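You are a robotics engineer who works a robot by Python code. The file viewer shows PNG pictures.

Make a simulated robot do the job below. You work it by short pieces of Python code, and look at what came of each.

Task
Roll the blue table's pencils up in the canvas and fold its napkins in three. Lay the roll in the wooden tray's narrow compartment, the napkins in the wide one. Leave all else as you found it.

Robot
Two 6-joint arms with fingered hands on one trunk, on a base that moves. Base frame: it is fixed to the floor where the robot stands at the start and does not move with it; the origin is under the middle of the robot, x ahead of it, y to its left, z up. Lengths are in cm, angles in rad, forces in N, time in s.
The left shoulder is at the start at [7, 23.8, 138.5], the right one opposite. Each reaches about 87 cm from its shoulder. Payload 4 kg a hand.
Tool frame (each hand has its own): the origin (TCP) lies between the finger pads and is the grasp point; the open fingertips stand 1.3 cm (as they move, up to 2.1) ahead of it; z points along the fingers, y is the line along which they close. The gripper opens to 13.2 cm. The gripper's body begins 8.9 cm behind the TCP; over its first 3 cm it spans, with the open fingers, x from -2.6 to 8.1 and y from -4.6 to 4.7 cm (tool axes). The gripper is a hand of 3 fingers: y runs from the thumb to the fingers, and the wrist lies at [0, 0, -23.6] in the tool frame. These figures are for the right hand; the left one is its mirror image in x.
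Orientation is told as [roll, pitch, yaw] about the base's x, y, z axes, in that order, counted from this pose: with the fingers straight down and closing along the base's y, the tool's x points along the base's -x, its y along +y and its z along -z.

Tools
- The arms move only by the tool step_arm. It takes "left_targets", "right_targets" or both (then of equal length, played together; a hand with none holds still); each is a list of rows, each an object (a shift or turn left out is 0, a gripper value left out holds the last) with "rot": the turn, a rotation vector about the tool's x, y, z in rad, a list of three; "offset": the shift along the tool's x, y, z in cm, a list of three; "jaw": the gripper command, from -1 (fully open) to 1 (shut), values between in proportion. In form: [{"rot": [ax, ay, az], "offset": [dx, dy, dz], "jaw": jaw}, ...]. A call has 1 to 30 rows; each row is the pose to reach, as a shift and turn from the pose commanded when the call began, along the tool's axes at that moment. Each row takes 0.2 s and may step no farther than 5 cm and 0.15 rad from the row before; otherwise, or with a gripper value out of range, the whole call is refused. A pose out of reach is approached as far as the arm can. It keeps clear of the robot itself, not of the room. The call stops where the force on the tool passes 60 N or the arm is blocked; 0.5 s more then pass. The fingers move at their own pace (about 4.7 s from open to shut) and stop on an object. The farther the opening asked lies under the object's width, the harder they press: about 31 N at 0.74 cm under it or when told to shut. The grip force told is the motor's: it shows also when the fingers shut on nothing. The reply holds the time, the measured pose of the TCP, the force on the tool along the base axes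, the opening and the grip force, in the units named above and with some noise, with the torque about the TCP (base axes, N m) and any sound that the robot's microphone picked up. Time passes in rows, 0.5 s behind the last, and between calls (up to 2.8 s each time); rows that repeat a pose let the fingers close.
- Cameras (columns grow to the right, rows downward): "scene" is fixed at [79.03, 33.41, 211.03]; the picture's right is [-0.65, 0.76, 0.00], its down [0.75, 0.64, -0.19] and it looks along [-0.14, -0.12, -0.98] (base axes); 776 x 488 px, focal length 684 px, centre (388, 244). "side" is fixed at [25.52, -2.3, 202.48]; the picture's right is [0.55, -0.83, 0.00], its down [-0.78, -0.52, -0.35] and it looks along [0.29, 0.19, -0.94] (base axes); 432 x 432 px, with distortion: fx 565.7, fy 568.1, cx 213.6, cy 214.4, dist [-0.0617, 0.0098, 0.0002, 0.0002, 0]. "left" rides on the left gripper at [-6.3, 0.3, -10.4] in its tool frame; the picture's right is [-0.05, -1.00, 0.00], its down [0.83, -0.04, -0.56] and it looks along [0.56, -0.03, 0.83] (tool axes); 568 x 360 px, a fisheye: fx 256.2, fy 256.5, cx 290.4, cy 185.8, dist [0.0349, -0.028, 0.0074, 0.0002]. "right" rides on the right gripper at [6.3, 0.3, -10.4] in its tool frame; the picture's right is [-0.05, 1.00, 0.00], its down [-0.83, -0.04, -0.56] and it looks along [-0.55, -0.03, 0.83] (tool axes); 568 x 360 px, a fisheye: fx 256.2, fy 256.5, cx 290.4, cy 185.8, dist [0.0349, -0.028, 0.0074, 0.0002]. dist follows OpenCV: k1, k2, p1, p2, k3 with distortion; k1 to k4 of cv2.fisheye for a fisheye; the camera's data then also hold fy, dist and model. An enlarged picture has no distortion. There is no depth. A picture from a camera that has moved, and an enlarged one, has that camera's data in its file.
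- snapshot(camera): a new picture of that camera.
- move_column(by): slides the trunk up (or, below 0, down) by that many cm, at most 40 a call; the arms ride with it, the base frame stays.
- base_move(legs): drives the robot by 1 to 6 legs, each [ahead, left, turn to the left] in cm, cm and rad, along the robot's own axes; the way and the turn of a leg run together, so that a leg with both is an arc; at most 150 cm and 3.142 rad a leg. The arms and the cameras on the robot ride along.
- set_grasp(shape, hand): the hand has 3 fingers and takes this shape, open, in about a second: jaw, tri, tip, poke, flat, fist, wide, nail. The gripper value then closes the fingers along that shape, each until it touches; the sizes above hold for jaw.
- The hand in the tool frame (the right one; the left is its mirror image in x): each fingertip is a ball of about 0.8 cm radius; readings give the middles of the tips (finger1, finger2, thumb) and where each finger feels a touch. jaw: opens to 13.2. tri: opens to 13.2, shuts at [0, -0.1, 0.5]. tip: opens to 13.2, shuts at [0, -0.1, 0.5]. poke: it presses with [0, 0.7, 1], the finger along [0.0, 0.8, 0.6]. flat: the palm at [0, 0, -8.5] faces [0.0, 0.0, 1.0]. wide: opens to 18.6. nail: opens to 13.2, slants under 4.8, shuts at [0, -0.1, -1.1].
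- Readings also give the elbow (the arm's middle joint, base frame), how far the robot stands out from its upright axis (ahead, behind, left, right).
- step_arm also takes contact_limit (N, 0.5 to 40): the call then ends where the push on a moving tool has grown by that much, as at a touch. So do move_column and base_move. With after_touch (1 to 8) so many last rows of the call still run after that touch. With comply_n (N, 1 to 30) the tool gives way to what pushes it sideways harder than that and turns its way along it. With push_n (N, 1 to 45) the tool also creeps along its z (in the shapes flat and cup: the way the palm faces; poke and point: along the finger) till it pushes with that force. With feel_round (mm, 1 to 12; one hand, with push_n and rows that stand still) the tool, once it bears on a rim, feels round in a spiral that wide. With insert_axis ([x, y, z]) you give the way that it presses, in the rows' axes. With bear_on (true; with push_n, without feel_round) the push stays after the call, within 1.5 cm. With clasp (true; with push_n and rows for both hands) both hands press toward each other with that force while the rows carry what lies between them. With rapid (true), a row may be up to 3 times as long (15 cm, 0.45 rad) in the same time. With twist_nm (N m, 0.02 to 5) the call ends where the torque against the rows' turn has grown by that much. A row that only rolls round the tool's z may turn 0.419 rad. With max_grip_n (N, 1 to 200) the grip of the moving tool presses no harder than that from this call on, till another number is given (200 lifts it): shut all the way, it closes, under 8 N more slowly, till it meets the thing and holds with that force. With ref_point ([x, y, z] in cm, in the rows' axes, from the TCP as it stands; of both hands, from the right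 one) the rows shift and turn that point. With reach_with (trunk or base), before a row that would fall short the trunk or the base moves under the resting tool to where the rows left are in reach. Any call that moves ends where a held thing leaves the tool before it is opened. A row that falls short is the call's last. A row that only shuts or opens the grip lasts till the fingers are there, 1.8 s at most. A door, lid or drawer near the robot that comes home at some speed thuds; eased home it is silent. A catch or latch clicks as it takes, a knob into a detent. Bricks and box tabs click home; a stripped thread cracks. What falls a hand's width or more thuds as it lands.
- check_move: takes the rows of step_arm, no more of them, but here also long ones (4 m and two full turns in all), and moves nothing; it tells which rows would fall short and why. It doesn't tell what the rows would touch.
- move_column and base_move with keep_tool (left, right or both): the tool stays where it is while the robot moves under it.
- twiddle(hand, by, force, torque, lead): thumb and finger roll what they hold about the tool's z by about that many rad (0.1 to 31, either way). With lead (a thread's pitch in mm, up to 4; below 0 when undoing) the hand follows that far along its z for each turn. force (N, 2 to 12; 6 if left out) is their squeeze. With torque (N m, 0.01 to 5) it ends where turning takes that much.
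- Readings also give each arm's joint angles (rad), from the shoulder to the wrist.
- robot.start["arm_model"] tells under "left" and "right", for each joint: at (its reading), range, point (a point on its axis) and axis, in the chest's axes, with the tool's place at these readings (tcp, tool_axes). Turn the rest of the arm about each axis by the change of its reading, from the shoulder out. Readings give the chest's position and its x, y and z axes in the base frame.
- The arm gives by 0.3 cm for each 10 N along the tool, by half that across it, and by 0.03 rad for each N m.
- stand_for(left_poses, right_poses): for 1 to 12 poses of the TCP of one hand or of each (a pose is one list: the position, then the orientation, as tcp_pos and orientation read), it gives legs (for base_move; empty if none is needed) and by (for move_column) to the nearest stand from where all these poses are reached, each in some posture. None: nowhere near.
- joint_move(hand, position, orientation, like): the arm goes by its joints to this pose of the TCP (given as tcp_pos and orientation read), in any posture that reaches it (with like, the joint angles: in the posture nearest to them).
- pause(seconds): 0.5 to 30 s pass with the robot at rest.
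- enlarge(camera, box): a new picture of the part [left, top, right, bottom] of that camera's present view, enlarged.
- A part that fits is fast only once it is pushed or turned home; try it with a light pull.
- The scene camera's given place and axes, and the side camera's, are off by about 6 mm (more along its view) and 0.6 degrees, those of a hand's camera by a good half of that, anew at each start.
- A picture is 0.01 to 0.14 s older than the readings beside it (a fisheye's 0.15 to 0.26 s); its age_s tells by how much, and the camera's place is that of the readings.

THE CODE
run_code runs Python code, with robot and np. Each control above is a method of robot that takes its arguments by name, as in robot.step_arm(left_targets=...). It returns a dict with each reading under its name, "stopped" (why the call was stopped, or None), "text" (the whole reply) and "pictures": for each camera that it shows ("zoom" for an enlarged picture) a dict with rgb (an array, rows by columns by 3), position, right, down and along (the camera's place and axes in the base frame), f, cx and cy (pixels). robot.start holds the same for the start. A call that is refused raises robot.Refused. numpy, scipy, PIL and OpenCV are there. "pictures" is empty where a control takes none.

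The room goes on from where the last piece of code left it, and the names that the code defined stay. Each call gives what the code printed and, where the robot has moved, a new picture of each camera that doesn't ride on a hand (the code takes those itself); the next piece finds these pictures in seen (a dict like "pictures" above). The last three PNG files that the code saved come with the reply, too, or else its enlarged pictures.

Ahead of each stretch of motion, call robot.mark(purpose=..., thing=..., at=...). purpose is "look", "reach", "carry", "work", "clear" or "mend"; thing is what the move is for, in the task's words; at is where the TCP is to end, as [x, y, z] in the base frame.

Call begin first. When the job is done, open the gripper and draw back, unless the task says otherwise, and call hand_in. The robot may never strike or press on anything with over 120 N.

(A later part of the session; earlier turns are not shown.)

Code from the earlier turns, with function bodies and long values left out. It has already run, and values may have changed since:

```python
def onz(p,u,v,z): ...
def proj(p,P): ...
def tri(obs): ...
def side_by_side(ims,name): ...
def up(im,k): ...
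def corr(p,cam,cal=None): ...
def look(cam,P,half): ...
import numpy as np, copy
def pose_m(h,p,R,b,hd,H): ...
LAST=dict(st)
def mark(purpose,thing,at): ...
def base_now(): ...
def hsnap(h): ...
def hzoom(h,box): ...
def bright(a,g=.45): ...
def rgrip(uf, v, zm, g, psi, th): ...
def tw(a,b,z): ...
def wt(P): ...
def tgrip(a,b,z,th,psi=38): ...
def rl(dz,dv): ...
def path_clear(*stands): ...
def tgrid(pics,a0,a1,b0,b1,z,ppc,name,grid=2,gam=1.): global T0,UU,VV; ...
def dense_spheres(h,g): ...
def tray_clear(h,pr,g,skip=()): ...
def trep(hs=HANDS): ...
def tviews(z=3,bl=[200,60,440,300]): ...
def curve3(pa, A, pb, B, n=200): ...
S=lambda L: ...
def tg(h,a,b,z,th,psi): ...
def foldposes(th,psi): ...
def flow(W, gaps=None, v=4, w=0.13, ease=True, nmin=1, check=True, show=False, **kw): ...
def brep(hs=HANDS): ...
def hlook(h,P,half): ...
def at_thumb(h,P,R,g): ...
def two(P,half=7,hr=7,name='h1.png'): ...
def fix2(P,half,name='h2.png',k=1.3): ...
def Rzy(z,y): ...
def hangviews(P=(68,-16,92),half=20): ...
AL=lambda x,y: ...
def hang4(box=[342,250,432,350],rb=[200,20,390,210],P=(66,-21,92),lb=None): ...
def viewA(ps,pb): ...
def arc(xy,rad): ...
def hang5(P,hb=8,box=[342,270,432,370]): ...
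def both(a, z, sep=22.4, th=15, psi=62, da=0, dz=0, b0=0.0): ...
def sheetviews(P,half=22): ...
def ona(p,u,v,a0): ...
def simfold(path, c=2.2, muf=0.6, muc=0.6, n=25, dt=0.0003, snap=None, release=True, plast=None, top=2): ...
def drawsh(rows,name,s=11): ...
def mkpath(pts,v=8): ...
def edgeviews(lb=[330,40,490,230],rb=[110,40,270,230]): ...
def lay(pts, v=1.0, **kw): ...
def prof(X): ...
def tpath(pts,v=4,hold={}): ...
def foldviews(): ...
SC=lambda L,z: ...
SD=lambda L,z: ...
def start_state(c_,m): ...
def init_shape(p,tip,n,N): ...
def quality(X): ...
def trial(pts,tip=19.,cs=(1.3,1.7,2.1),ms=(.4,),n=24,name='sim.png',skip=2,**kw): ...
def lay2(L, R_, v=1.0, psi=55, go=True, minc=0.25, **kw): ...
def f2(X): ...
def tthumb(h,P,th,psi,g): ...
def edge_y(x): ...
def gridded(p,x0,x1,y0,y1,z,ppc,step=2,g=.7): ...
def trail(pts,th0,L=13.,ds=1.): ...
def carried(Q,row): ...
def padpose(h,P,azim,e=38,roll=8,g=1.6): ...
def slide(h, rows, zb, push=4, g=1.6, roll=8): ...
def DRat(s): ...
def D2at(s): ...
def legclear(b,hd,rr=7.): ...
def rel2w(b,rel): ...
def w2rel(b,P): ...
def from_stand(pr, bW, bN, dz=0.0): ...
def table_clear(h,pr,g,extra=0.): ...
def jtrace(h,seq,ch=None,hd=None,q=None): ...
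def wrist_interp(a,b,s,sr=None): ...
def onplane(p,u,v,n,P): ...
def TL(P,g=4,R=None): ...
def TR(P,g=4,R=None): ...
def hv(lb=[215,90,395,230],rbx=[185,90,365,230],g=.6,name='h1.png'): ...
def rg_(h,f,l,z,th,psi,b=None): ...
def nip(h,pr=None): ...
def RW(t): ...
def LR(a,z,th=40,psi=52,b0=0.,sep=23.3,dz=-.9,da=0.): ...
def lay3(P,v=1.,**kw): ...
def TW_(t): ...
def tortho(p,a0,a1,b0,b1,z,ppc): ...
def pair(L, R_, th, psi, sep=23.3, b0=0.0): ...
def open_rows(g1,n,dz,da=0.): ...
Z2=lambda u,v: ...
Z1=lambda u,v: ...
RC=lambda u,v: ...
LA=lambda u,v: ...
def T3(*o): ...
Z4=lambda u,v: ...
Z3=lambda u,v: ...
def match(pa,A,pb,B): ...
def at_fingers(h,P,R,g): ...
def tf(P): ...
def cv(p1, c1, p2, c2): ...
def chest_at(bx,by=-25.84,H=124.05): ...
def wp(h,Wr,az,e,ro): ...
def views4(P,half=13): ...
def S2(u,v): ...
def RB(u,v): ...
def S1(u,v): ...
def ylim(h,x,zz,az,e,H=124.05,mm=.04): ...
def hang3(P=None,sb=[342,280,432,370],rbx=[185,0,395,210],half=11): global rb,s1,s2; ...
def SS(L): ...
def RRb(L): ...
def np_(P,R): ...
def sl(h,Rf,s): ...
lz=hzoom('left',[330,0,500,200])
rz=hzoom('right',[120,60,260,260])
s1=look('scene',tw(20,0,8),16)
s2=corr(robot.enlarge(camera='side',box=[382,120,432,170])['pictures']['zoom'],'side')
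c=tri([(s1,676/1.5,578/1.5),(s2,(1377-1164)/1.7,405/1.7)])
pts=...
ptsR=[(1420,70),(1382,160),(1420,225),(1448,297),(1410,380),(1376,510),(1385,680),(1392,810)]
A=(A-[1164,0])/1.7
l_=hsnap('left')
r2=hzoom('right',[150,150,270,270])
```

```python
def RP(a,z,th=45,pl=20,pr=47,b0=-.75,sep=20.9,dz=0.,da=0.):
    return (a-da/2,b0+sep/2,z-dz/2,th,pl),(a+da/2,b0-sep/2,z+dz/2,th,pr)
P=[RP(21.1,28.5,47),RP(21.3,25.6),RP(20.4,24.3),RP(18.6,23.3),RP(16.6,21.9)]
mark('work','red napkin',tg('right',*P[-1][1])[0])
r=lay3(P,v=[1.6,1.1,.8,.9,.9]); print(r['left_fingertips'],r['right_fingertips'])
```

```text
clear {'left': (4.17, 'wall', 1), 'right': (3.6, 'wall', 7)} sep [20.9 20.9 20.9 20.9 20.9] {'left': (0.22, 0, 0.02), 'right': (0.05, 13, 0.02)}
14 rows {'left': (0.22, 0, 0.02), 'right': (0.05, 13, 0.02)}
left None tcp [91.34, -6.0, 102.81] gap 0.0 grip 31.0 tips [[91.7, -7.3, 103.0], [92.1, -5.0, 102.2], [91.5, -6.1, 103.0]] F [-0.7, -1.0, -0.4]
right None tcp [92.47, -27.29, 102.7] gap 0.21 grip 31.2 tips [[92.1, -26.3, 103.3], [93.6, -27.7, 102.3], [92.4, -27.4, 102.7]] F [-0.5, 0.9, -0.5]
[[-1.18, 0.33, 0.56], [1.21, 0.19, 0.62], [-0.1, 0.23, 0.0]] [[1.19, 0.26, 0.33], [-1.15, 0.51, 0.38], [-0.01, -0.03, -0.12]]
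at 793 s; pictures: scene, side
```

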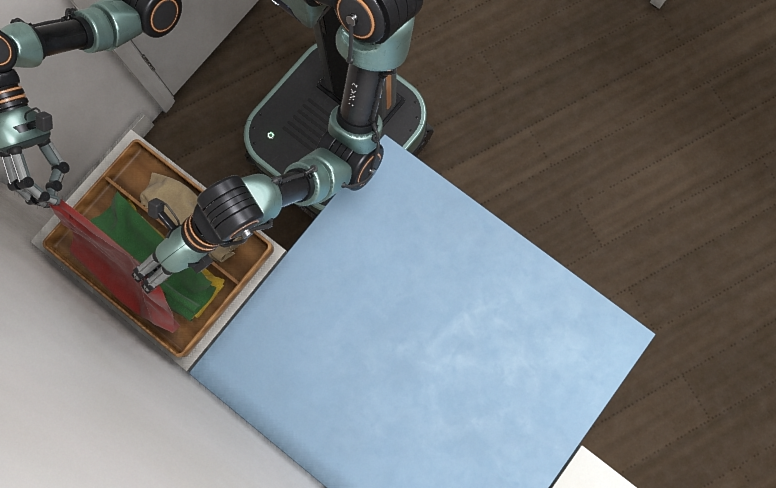

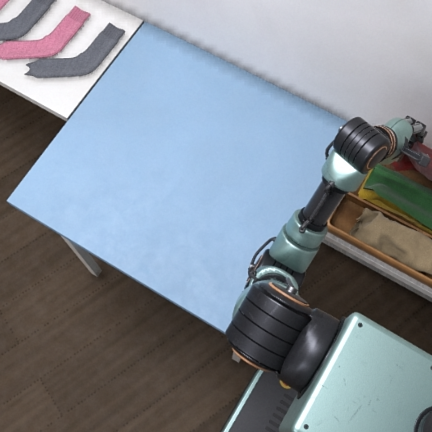

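```python
def fv(lb=[300,10,510,220],rbx=[95,30,315,250]):
    global s1,s2,lz,rz
    s1=look('scene',tw(17,0,4),17); lz=hzoom('left',lb); rz=hzoom('right',rbx); s2=corr(robot.enlarge(camera='side',box=[352,135,432,215])['pictures']['zoom'],'side')
    side_by_side([up(bright(lz['rgb'],.7),1.7),up(bright(rz['rgb'],.7),1.7)],'h1.png'); side_by_side([up(bright(s1['rgb'],.8),1.5),up(bright(s2['rgb'],.8),1.7)],'h2.png')
def LZ(u,v): return (lz,u/1.7,v/1.7)
def RZ(u,v): return (rz,(u-965)/1.7,v/1.7)
def SC1(u,v): return (s1,u/1.5,v/1.5)
def SD2(u,v): return (s2,(u-1164)/1.7,v/1.7)
def AB(o,zz): return wt(onz(*o,80.6+zz))[0][:2].round(1).tolist()
def TT(*o): c=tri(list(o)); return wt(c[0])[0].round(1).tolist(),c[1][0]
fv()
```

```text
at 794 s; pictures: h1.png, h2.png
```

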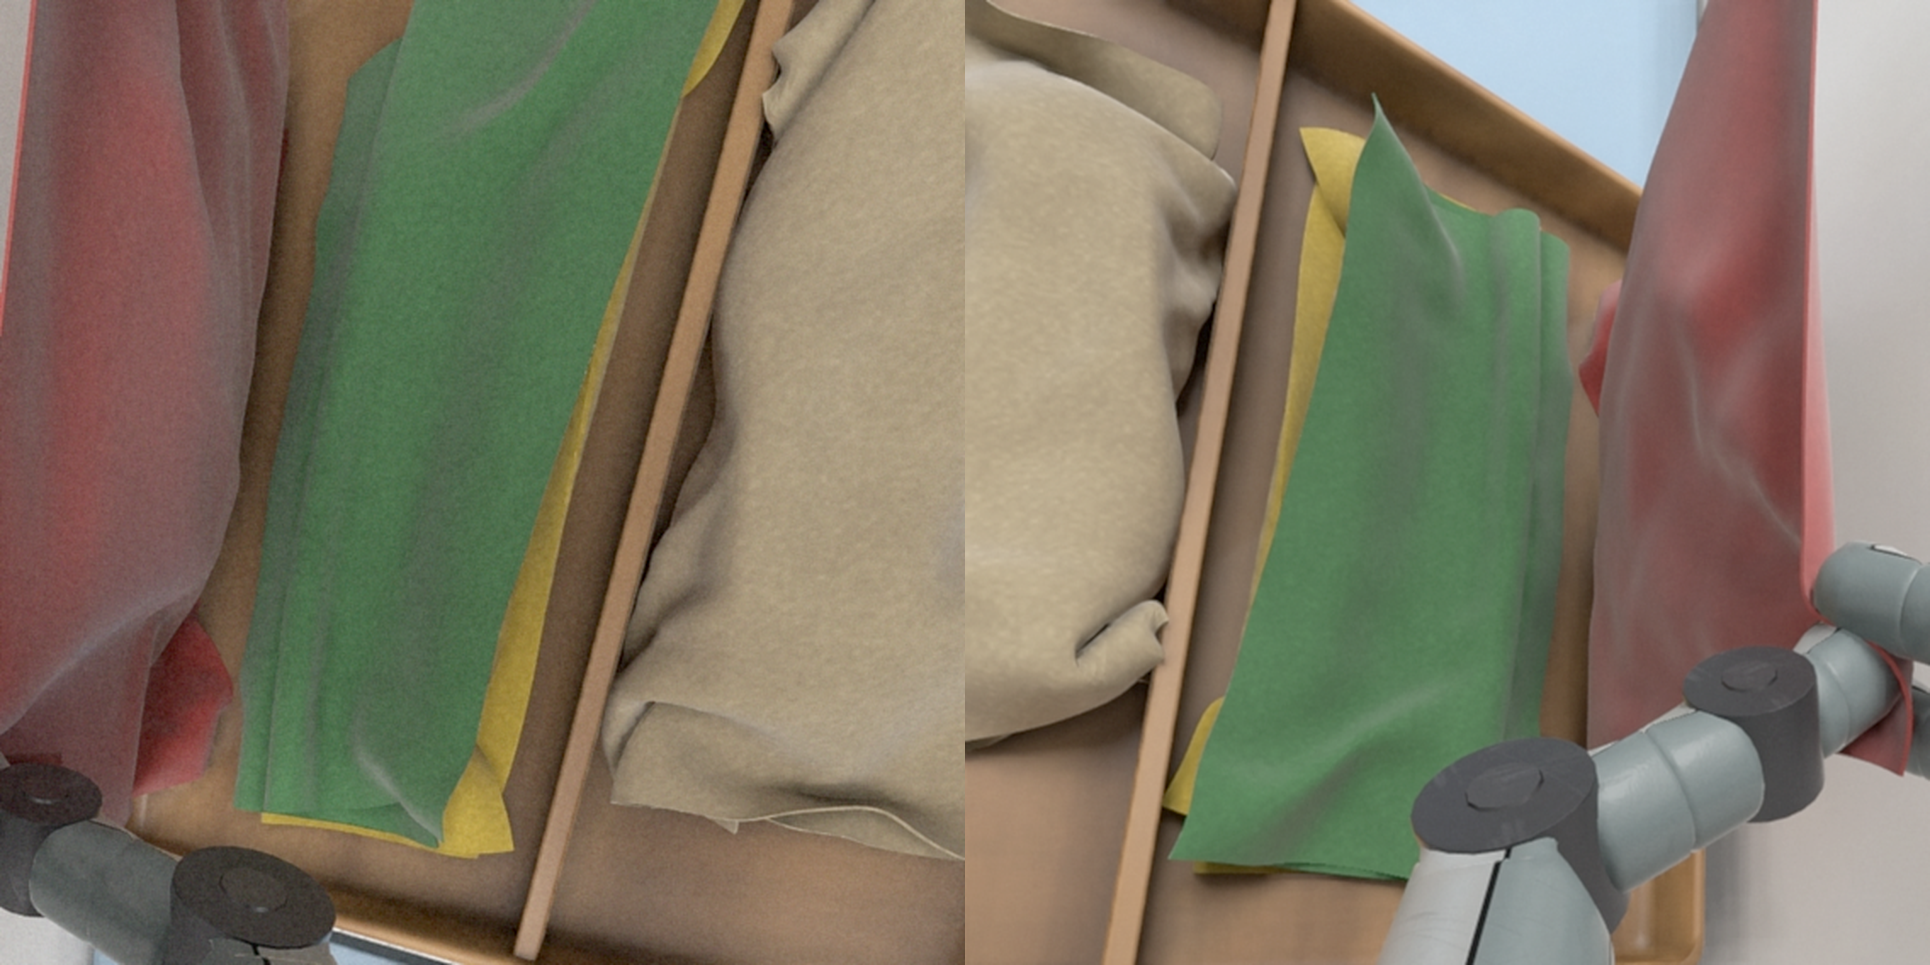

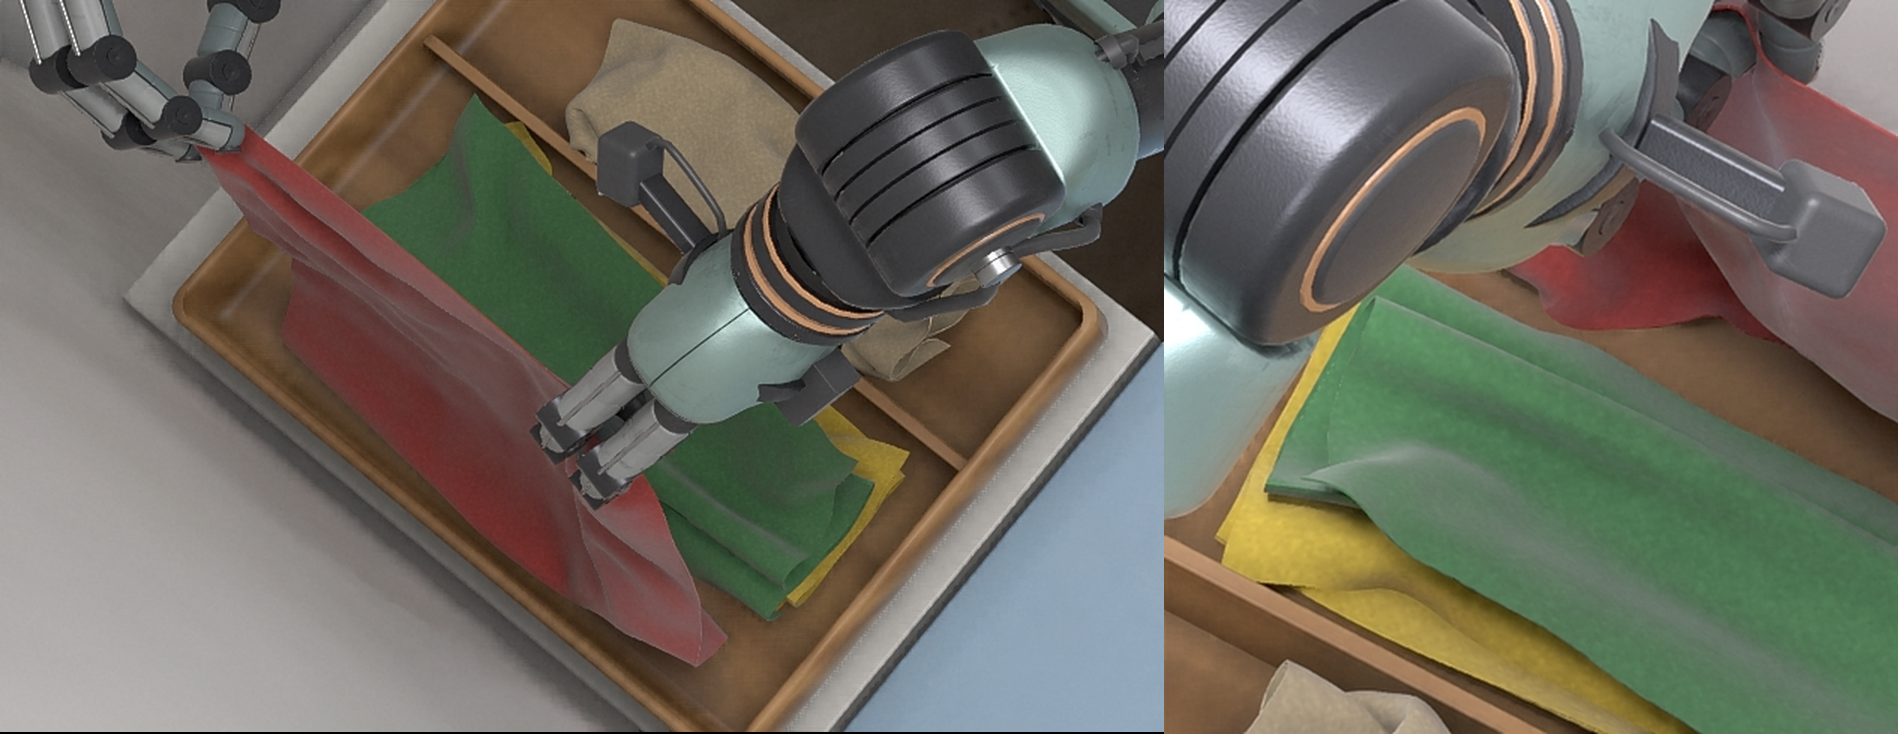

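```python
sA=look('scene',tw(22,7,3),8); lA=hzoom('left',[300,120,380,200])
side_by_side([up(bright(sA['rgb'],.7),1.5),up(bright(lA['rgb'],.6),1.3)],'h1.png')
sB=look('scene',tw(22,-8,3),8); side_by_side([up(bright(sB['rgb'],.7),1.8)],'h2.png')
print([AB(SC1(*p),.3) for p in [(280,340),(350,420),(430,490),(510,560),(570,600),(630,635),(697,666),(727,640)]])
print([AB(LZ(*p),.3) for p in [(133,795),(205,775),(233,695),(225,660),(195,620),(288,130)]])
```

```text
[[24.2, -14.0], [25.0, -8.7], [25.2, -3.4], [25.3, 1.8], [25.0, 5.2], [24.5, 8.6], [23.7, 12.0], [21.9, 12.3]]
[[25.5, 14.3], [21.8, 12.7], [21.0, 8.9], [21.5, 7.4], [23.2, 5.6], [21.8, -12.7]]
at 794 s; pictures: h1.png, h2.png
```

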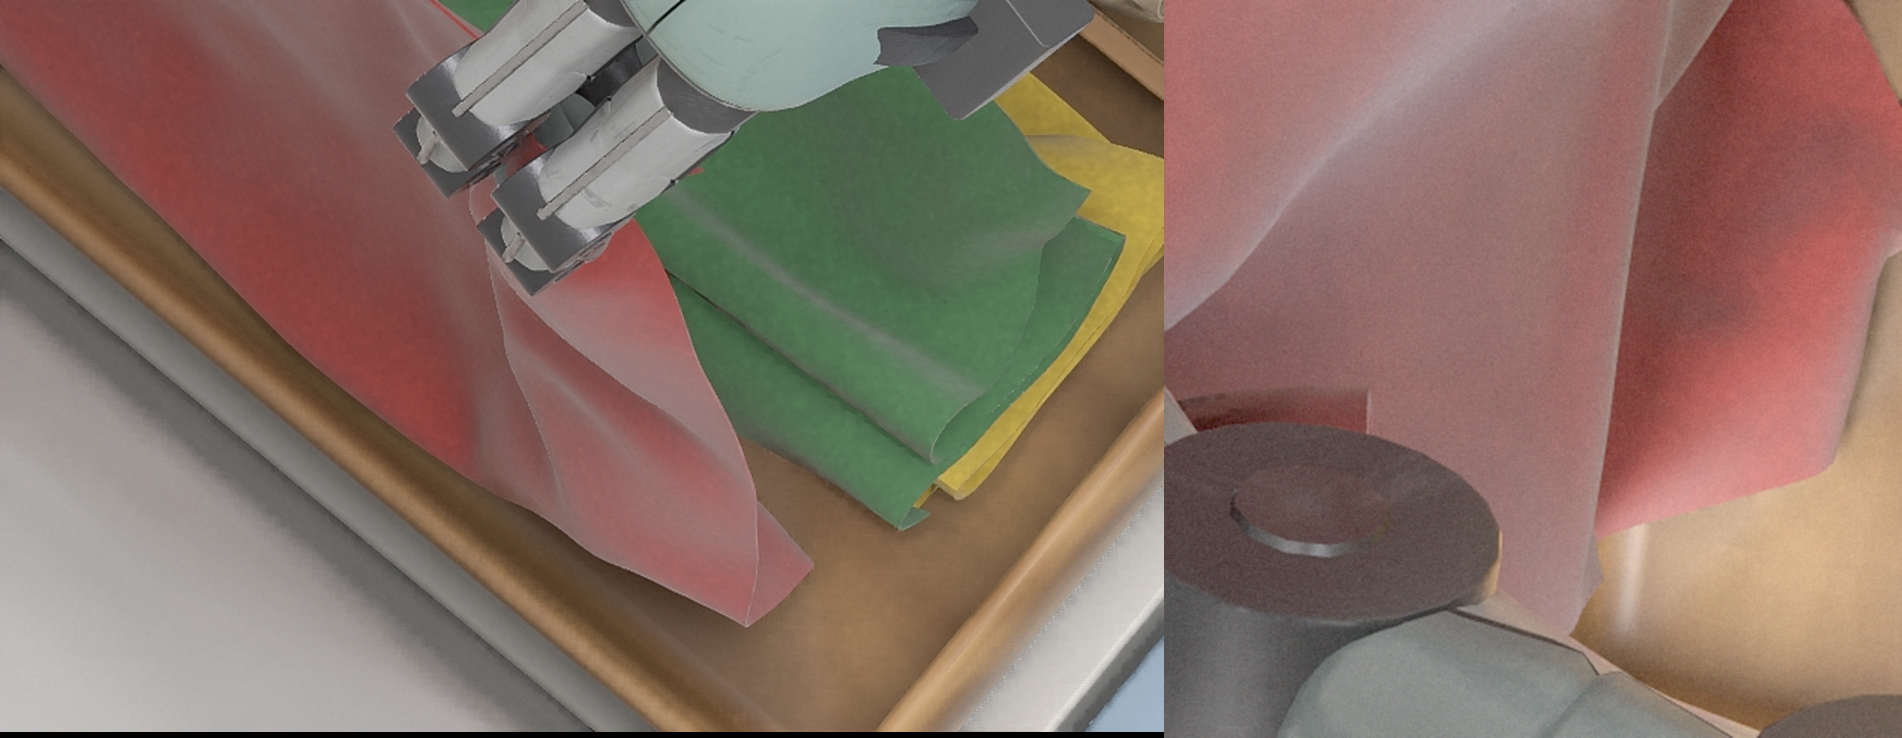

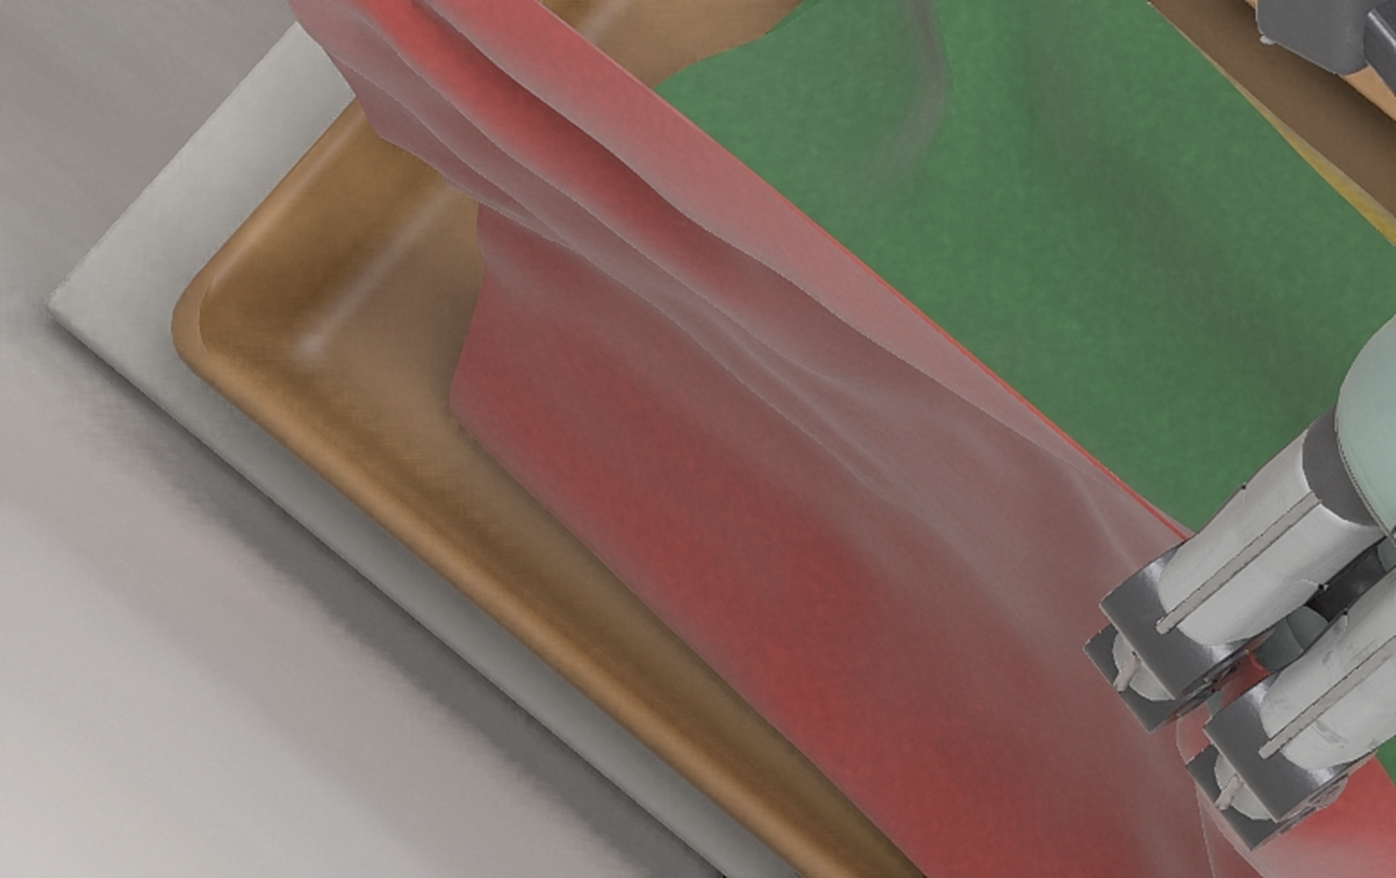

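```python
P=[RP(16.2,23.3,40,pr=48),RP(14.8,23.5,32,pr=49)]
lay3(P,v=.6,go=False)
mark('mend','red napkin',tg('right',*P[-1][1])[0])
r=lay3(P,v=.6); print(r['left_fingertips'],r['right_fingertips'])
```

```text
clear {'left': (8.89, 'wall', 1), 'right': (8.21, 'wall', 7)} sep [20.9 20.9] {'left': (0.03, 5, 0.01), 'right': (0.06, 0, 0.02)}
clear {'left': (8.89, 'wall', 1), 'right': (8.21, 'wall', 7)} sep [20.9 20.9] {'left': (0.03, 5, 0.01), 'right': (0.06, 0, 0.02)}
6 rows {'left': (0.03, 5, 0.01), 'right': (0.06, 0, 0.02)}
left None tcp [89.6, -6.14, 104.39] gap 0.0 grip 30.0 tips [[90.0, -7.4, 104.5], [90.2, -5.2, 103.6], [89.8, -6.2, 104.5]] F [-0.2, -1.3, -0.3]
right None tcp [90.73, -27.46, 104.3] gap 0.15 grip 31.2 tips [[90.5, -26.4, 105.0], [91.8, -27.9, 103.6], [90.7, -27.6, 104.3]] F [-1.1, 1.0, 0.0]
[[-1.18, 0.33, 0.56], [1.21, 0.19, 0.62], [-0.1, 0.23, 0.0]] [[1.19, 0.26, 0.33], [-1.15, 0.51, 0.38], [-0.01, -0.03, -0.12]]
at 796 s; pictures: scene, side
```

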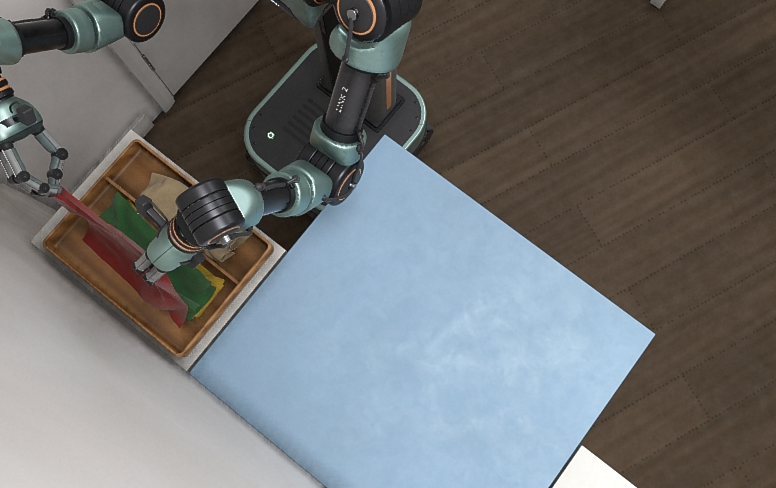

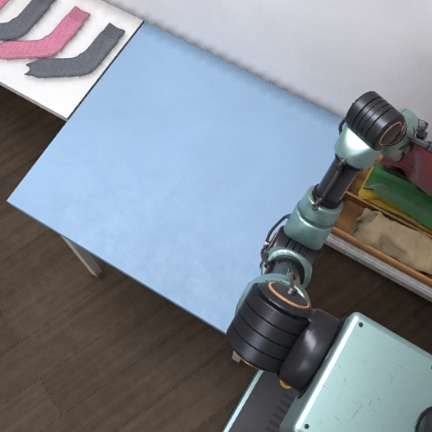

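```python
fv(lb=[250,10,460,220],rbx=[130,30,350,250])
```

```text
at 797 s; pictures: h1.png, h2.png
```

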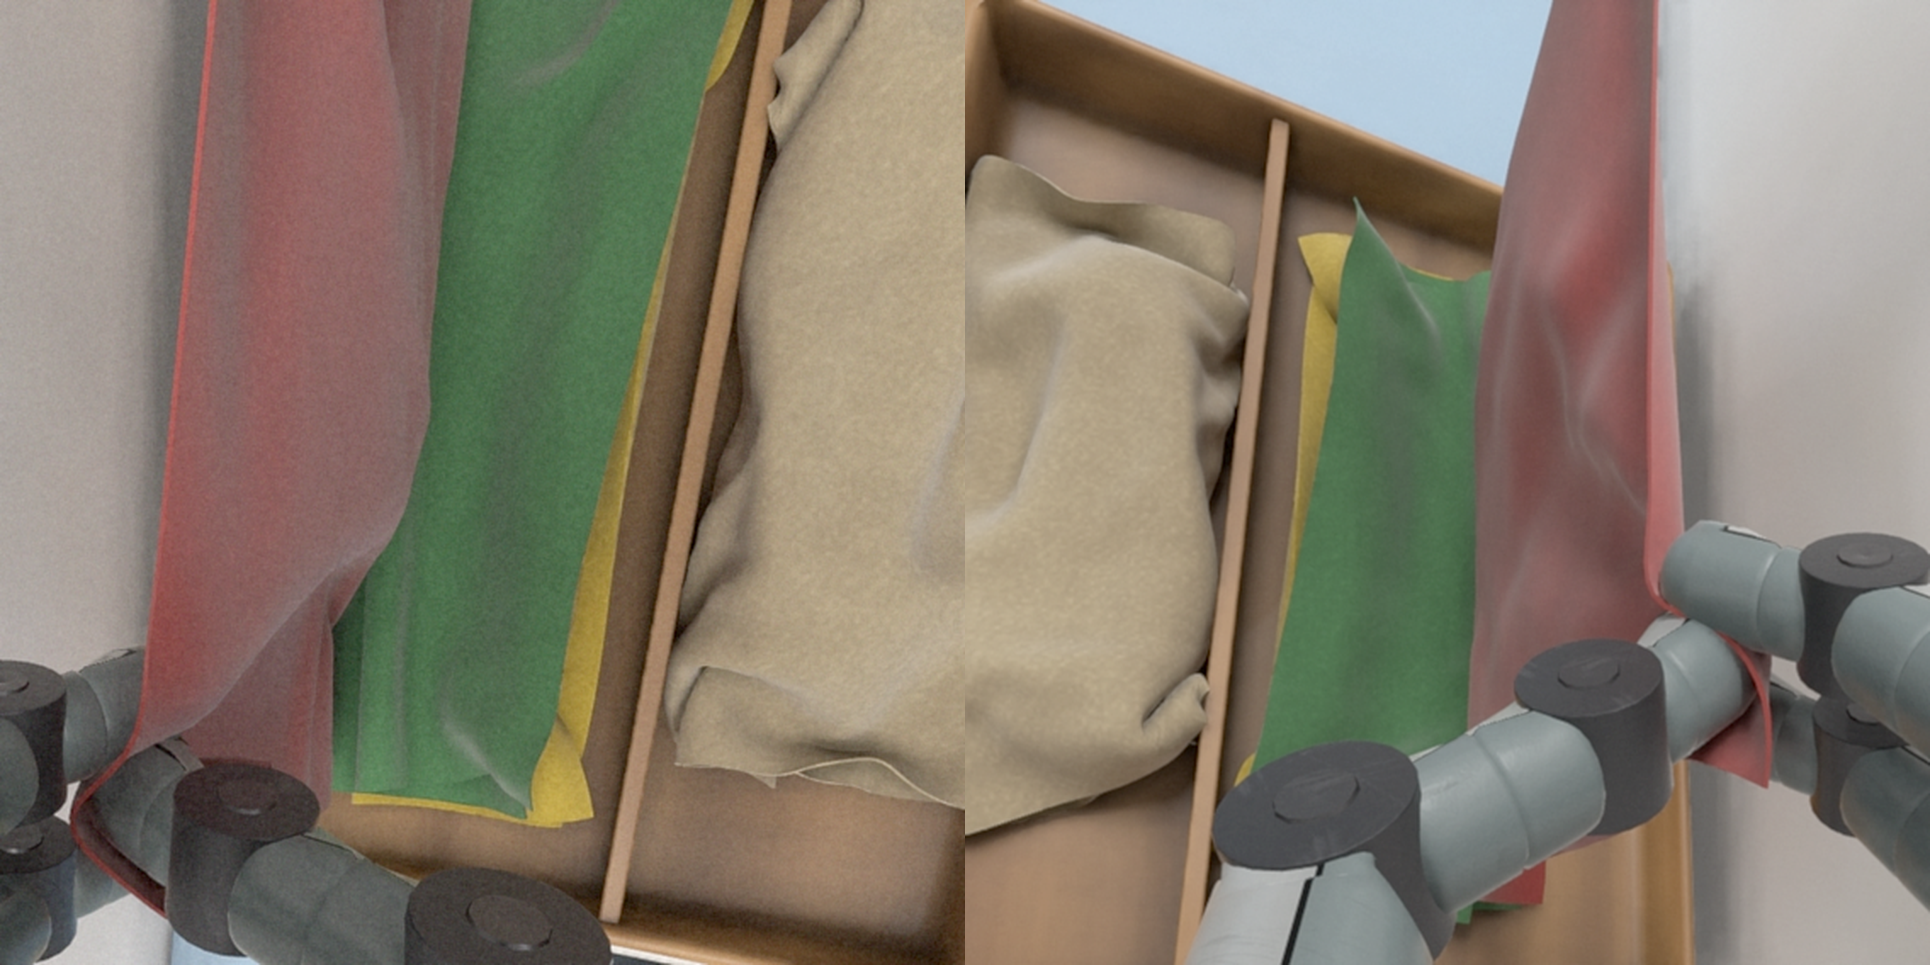

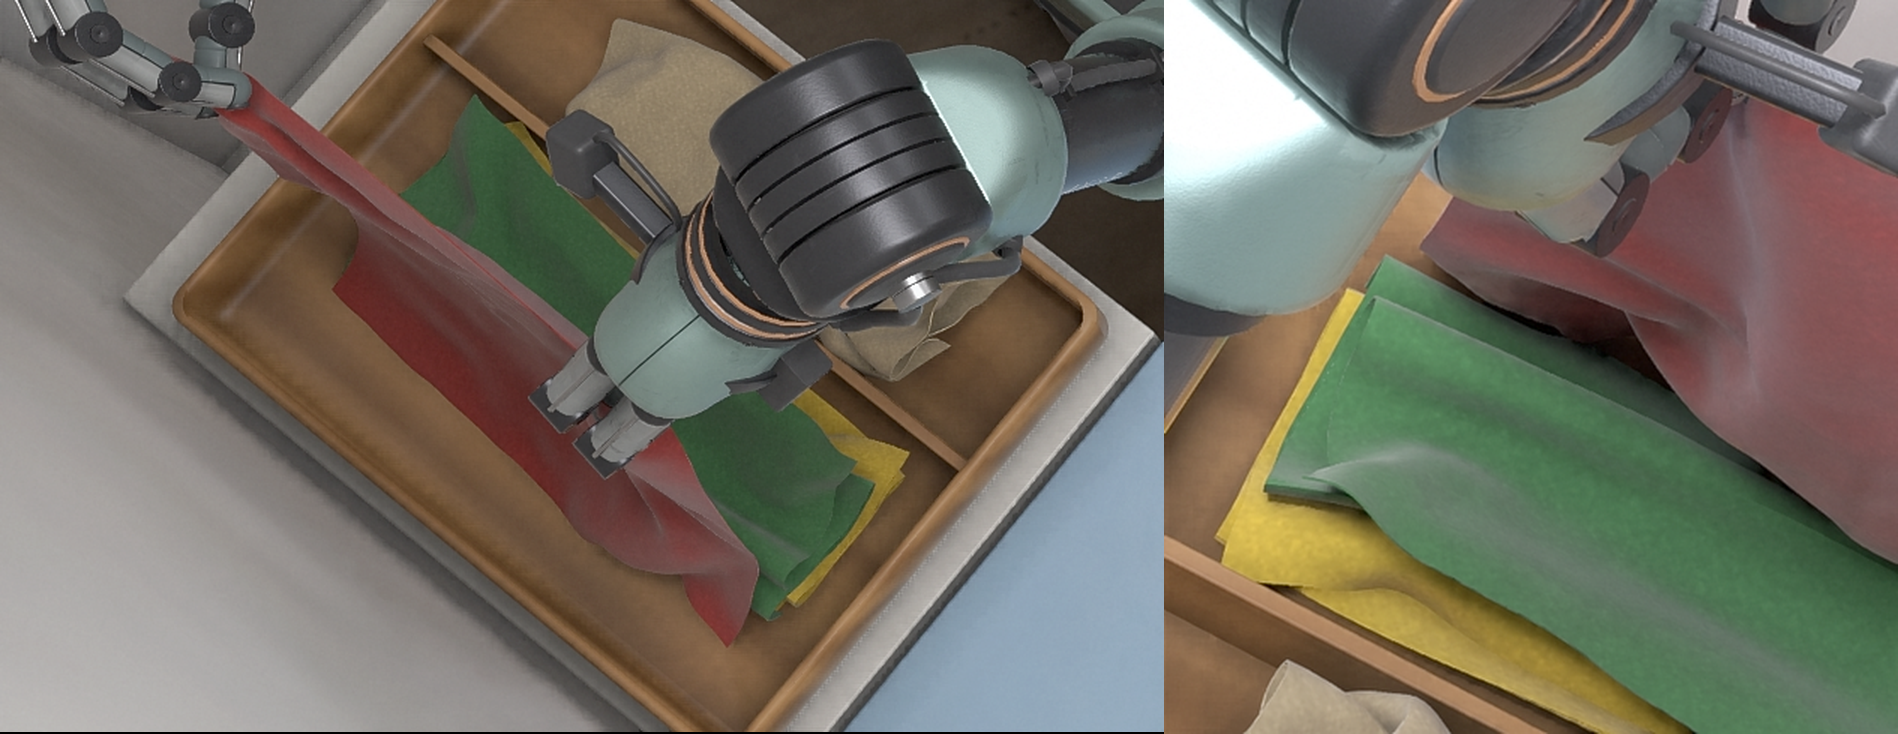

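```python
sA=look('scene',tw(21,7,2),6); sB=corr(robot.enlarge(camera='side',box=[377,152,427,192])['pictures']['zoom'],'side')
side_by_side([up(bright(sA['rgb'],.6),1.5),up(bright(sB['rgb'],.55),1.7)],'h1.png')
print([AB(SC1(*p),.2) for p in [(332,290),(400,355),(470,418),(530,475),(575,530),(620,560),(680,577),(700,615),(730,647)]])
```

```text
[[20.9, -13.7], [21.2, -9.0], [21.5, -4.3], [21.8, -0.2], [22.4, 3.2], [22.2, 5.8], [21.1, 8.6], [21.8, 10.5], [22.1, 12.6]]
at 798 s; pictures: h1.png
```

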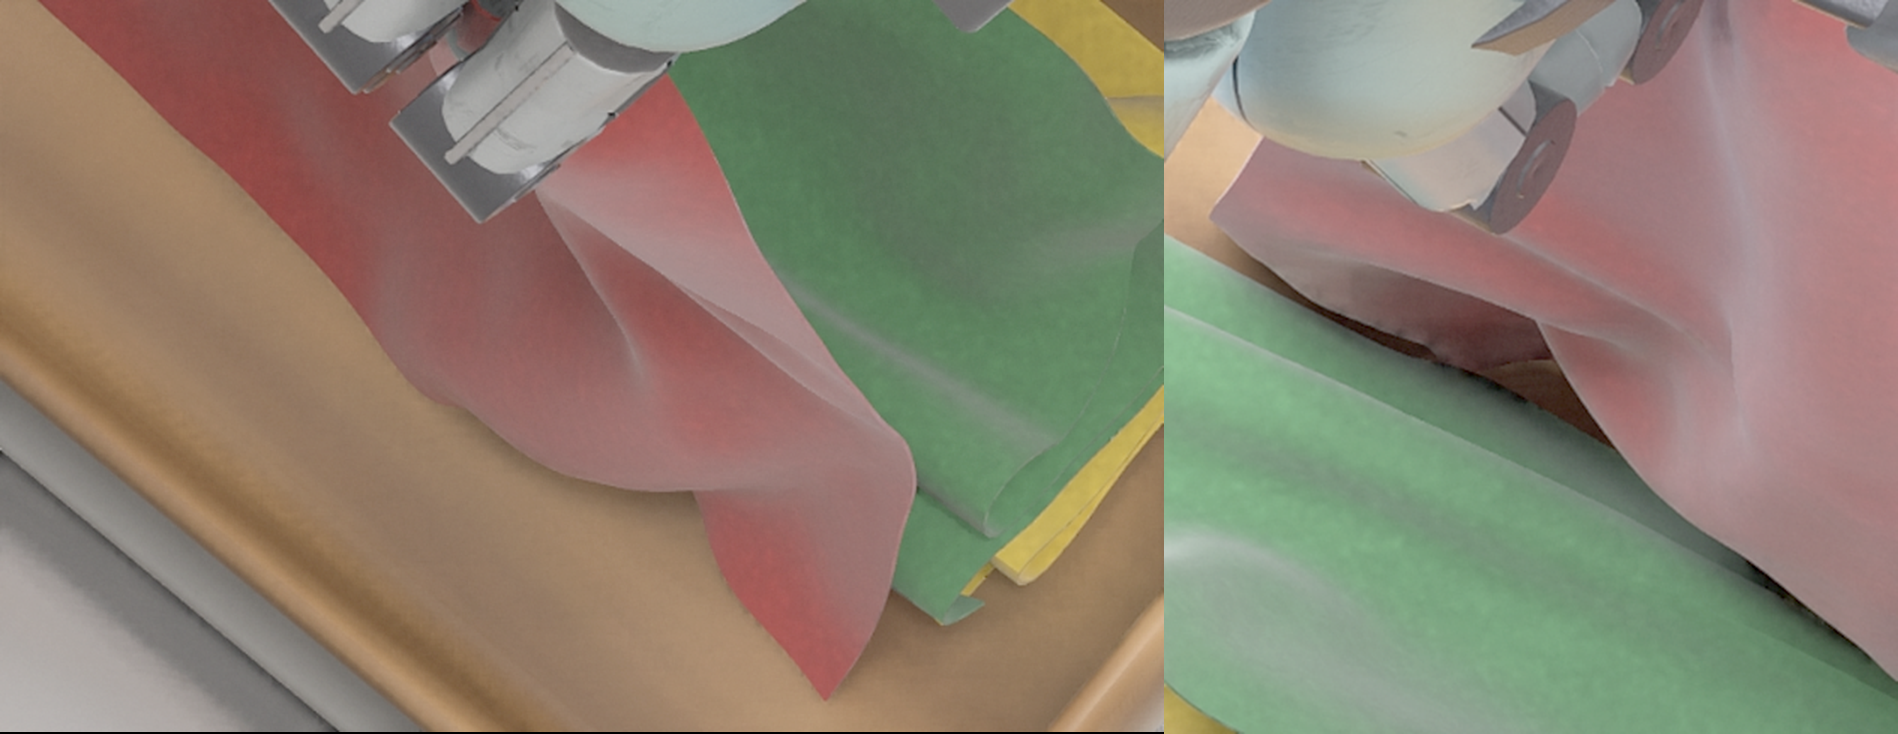

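```python
b=base_now()
for a,zz in [(14.6,24.5),(13.2,23),(12,21),(11.5,19.5)]:
    print(a,zz,'L',[(th,ps,round(pose_m('left',*tg('left',a,9.7,zz,th,ps),b[:2],b[2],124.05),2)) for th in (25,32,40) for ps in (20,30,40)])
    print('      R',[(th,ps,round(pose_m('right',*tg('right',a,-11.2,zz,th,ps),b[:2],b[2],124.05),2)) for th in (25,32,40) for ps in (49,55,60)])
print(LAST['left_joint angles'],LAST['right_joint angles'])
```

```text
14.6 24.5 L [(25, 20, np.float64(-0.02)), (25, 30, np.float64(0.1)), (25, 40, np.float64(0.23)), (32, 20, np.float64(0.08)), (32, 30, np.float64(0.21)), (32, 40, np.float64(0.34)), (40, 20, np.float64(0.22)), (40, 30, np.float64(0.36)), (40, 40, np.float64(0.48))]
      R [(25, 49, np.float64(0.16)), (25, 55, np.float64(0.21)), (25, 60, np.float64(0.24)), (32, 49, np.float64(0.14)), (32, 55, np.float64(0.19)), (32, 60, np.float64(0.23)), (40, 49, np.float64(0.11)), (40, 55, np.float64(0.17)), (40, 60, np.float64(0.21))]
13.2 23 L [(25, 20, np.float64(-0.01)), (25, 30, np.float64(0.12)), (25, 40, np.float64(0.26)), (32, 20, np.float64(0.1)), (32, 30, np.float64(0.24)), (32, 40, np.float64(0.37)), (40, 20, np.float64(0.25)), (40, 30, np.float64(0.39)), (40, 40, np.float64(0.53))]
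      R [(25, 49, np.float64(0.14)), (25, 55, np.float64(0.19)), (25, 60, np.float64(0.22)), (32, 49, np.float64(0.12)), (32, 55, np.float64(0.17)), (32, 60, np.float64(0.21)), (40, 49, np.float64(0.09)), (40, 55, np.float64(0.16)), (40, 60, np.float64(0.2))]
12 21 L [(25, 20, np.float64(0.02)), (25, 30, np.float64(0.16)), (25, 40, np.float64(0.3)), (32, 20, np.float64(0.14)), (32, 30, np.float64(0.28)), (32, 40, np.float64(0.42)), (40, 20, np.float64(0.29)), (40, 30, np.float64(0.44)), (40, 40, np.float64(0.58))]
      R [(25, 49, np.float64(0.12)), (25, 55, np.float64(0.17)), (25, 60, np.float64(0.2)), (32, 49, np.float64(0.1)), (32, 55, np.float64(0.16)), (32, 60, np.float64(0.2)), (40, 49, np.float64(0.08)), (40, 55, np.float64(0.14)), (40, 60, np.float64(0.19))]
11.5 19.5 L [(25, 20, np.float64(0.05)), (25, 30, np.float64(0.19)), (25, 40, np.float64(0.33)), (32, 20, np.float64(0.17)), (32, 30, np.float64(0.32)), (32, 40, np.float64(0.45)), (40, 20, np.float64(0.29)), (40, 30, np.float64(0.48)), (40, 40, np.float64(0.6))]
      R [(25, 49, np.float64(0.1)), (25, 55, np.float64(0.16)), (25, 60, np.float64(0.2)), (32, 49, np.float64(0.09)), (32, 55, np.float64(0.15)), (32, 60, np.float64(0.19)), (40, 49, np.float64(0.07)), (40, 55, np.float64(0.14)), (40, 60, np.float64(0.18))]
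[0.52, 0.11, 0.0, 2.086, 0.496, -1.988, 0.239] [0.485, -0.096, 0.0, 1.881, 0.785, -1.756, 0.152]
at 798 s; pictures: none, as the robot has not moved
```

```python
P=[RP(14.7,24.15,32,pl=24,pr=50,dz=-.8)]
mark('mend','red napkin',tg('left',*P[-1][0])[0])
r=lay3(P,v=.4)
```

```text
clear {'left': (9.99, 'wall', 3), 'right': (9.07, 'wall', 7)} sep [20.9] {'left': (0.03, 0, 0.01), 'right': (0.1, 0, 0.0)}
4 rows {'left': (0.03, 0, 0.01), 'right': (0.1, 0, 0.0)}
left None tcp [89.49, -6.11, 105.45] gap 0.0 grip 30.7 tips [[89.9, -7.4, 105.6], [90.2, -5.2, 104.7], [89.7, -6.2, 105.6]] F [-0.4, -1.9, -0.4]
right None tcp [90.66, -27.38, 104.53] gap 0.15 grip 30.4 tips [[90.5, -26.4, 105.3], [91.7, -27.8, 103.8], [90.6, -27.5, 104.6]] F [-1.0, 1.9, -0.3]
at 799 s; pictures: scene, side
```

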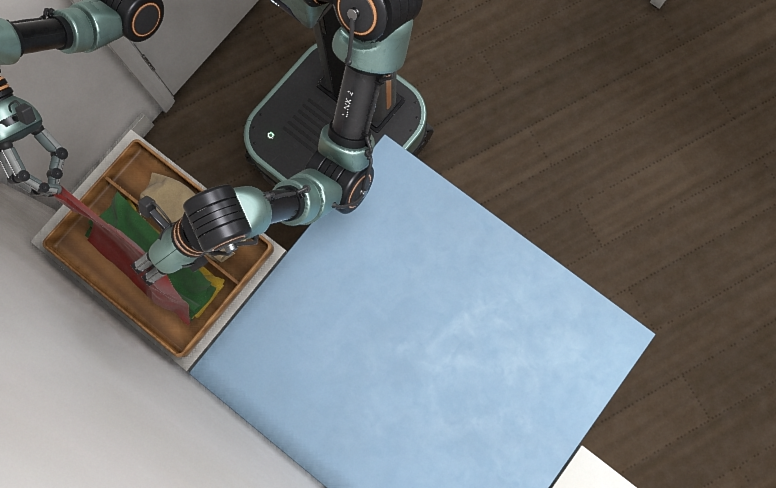

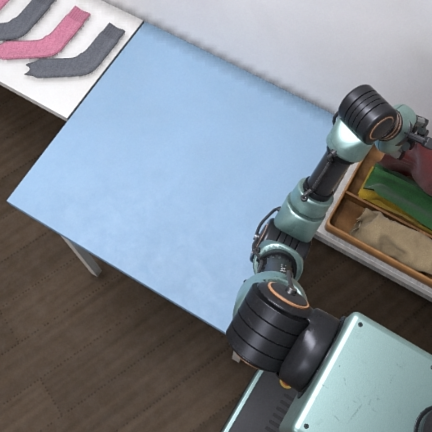

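```python
sA=look('scene',tw(21,7,2),6); sB=corr(robot.enlarge(camera='side',box=[377,152,427,192])['pictures']['zoom'],'side')
side_by_side([up(bright(sA['rgb'],.6),1.5),up(bright(sB['rgb'],.55),1.7)],'h1.png')
s1=look('scene',tw(17,0,4),17); side_by_side([up(bright(s1['rgb'],.75),1.5)],'h2.png')
```

```text
at 801 s; pictures: h1.png, h2.png
```

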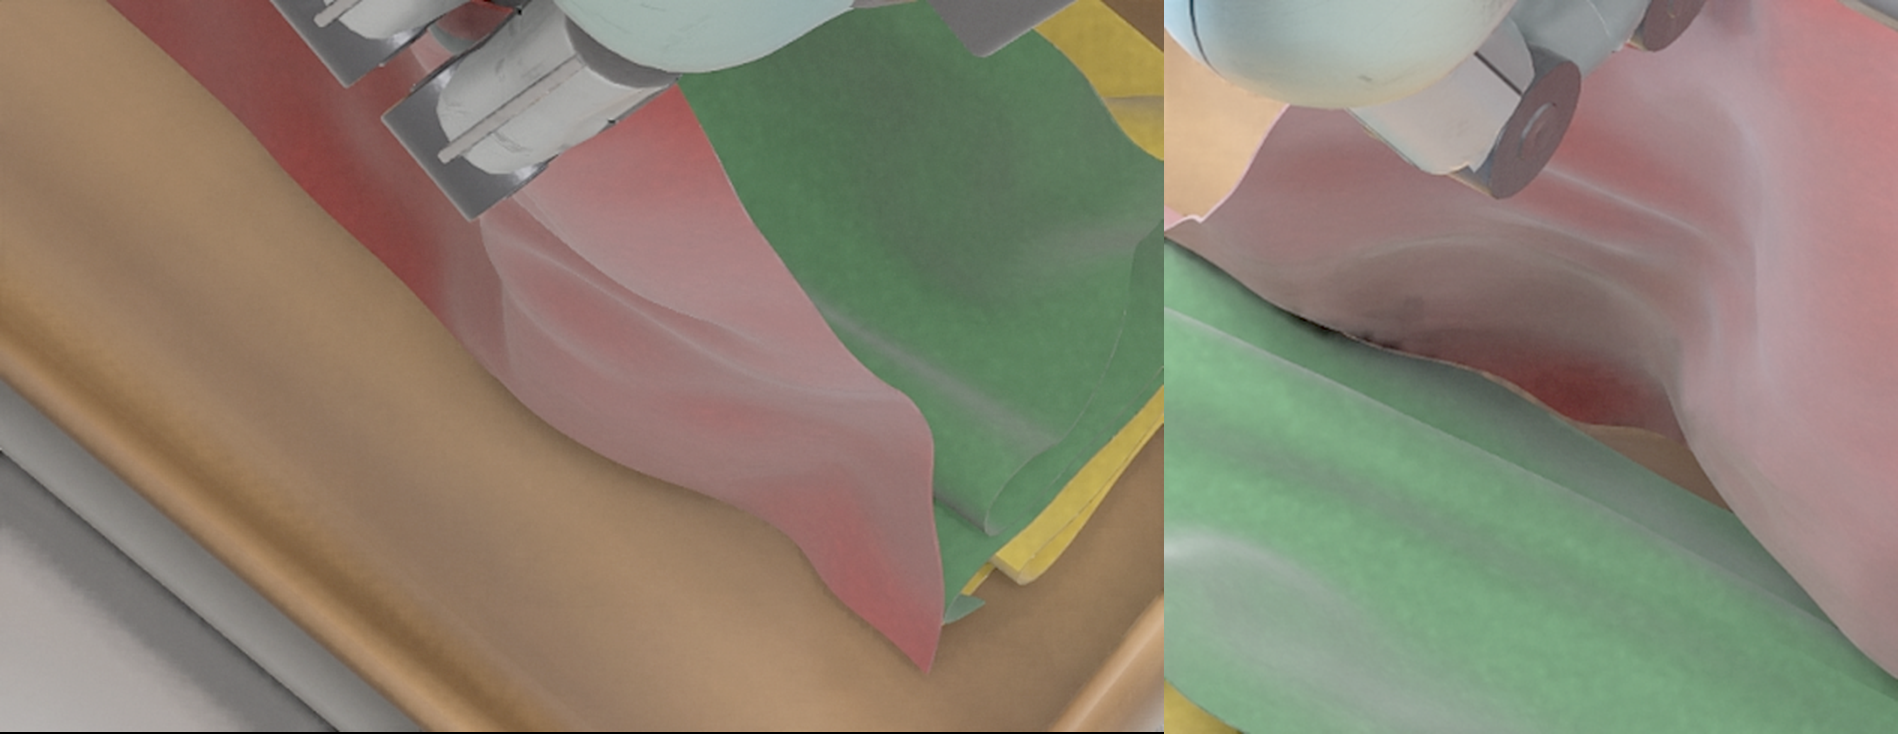

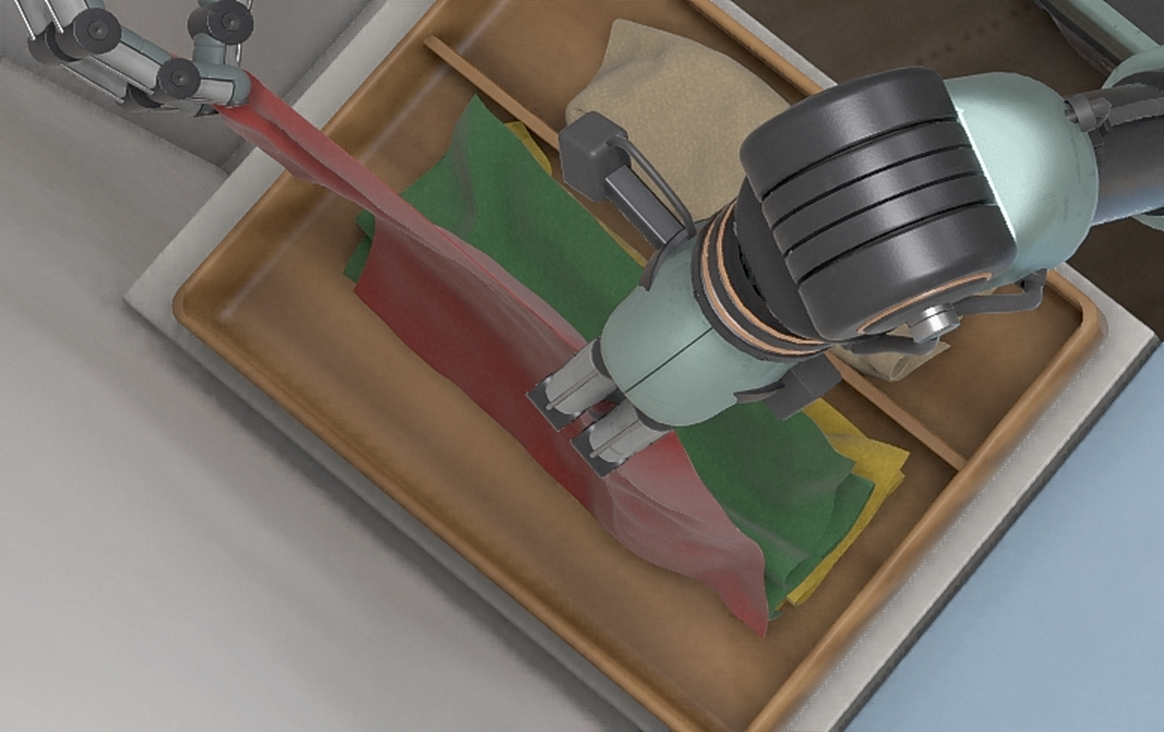

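```python
P=[RP(13.7,23.1,32,pl=24,pr=50,dz=-.5),RP(12.3,21.4,30,pl=24,pr=50,dz=-.2)]
mark('work','red napkin',tg('right',*P[-1][1])[0])
r=lay3(P,v=.7)
```

```text
clear {'left': (10.2, 'wall', 3), 'right': (9.33, 'wall', 7)} sep [20.9 20.9] {'left': (0.07, 0, 0.01), 'right': (0.09, 6, 0.0)}
7 rows {'left': (0.07, 0, 0.01), 'right': (0.09, 6, 0.0)}
left None tcp [87.1, -6.26, 102.39] gap 0.0 grip 30.7 tips [[87.5, -7.5, 102.5], [87.7, -5.4, 101.6], [87.3, -6.3, 102.5]] F [-0.2, -2.2, -0.5]
right None tcp [88.29, -27.56, 102.12] gap 0.15 grip 31.6 tips [[88.1, -26.5, 102.9], [89.3, -28.0, 101.4], [88.2, -27.7, 102.2]] F [-0.5, 2.1, -0.8]
at 803 s; pictures: scene, side
```

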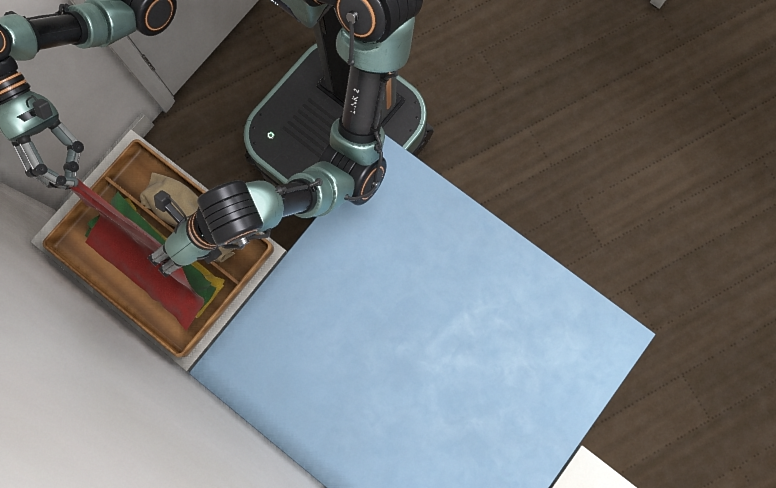

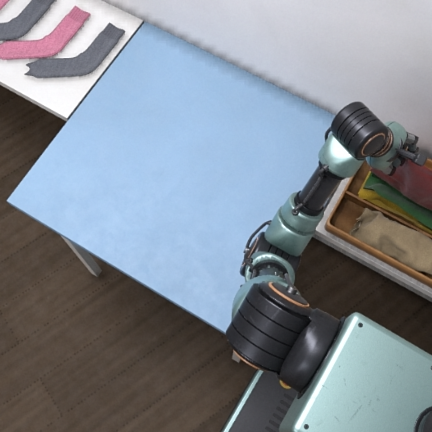

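```python
fv(lb=[250,10,460,220],rbx=[150,60,370,280])
```

```text
at 805 s; pictures: h1.png, h2.png
```

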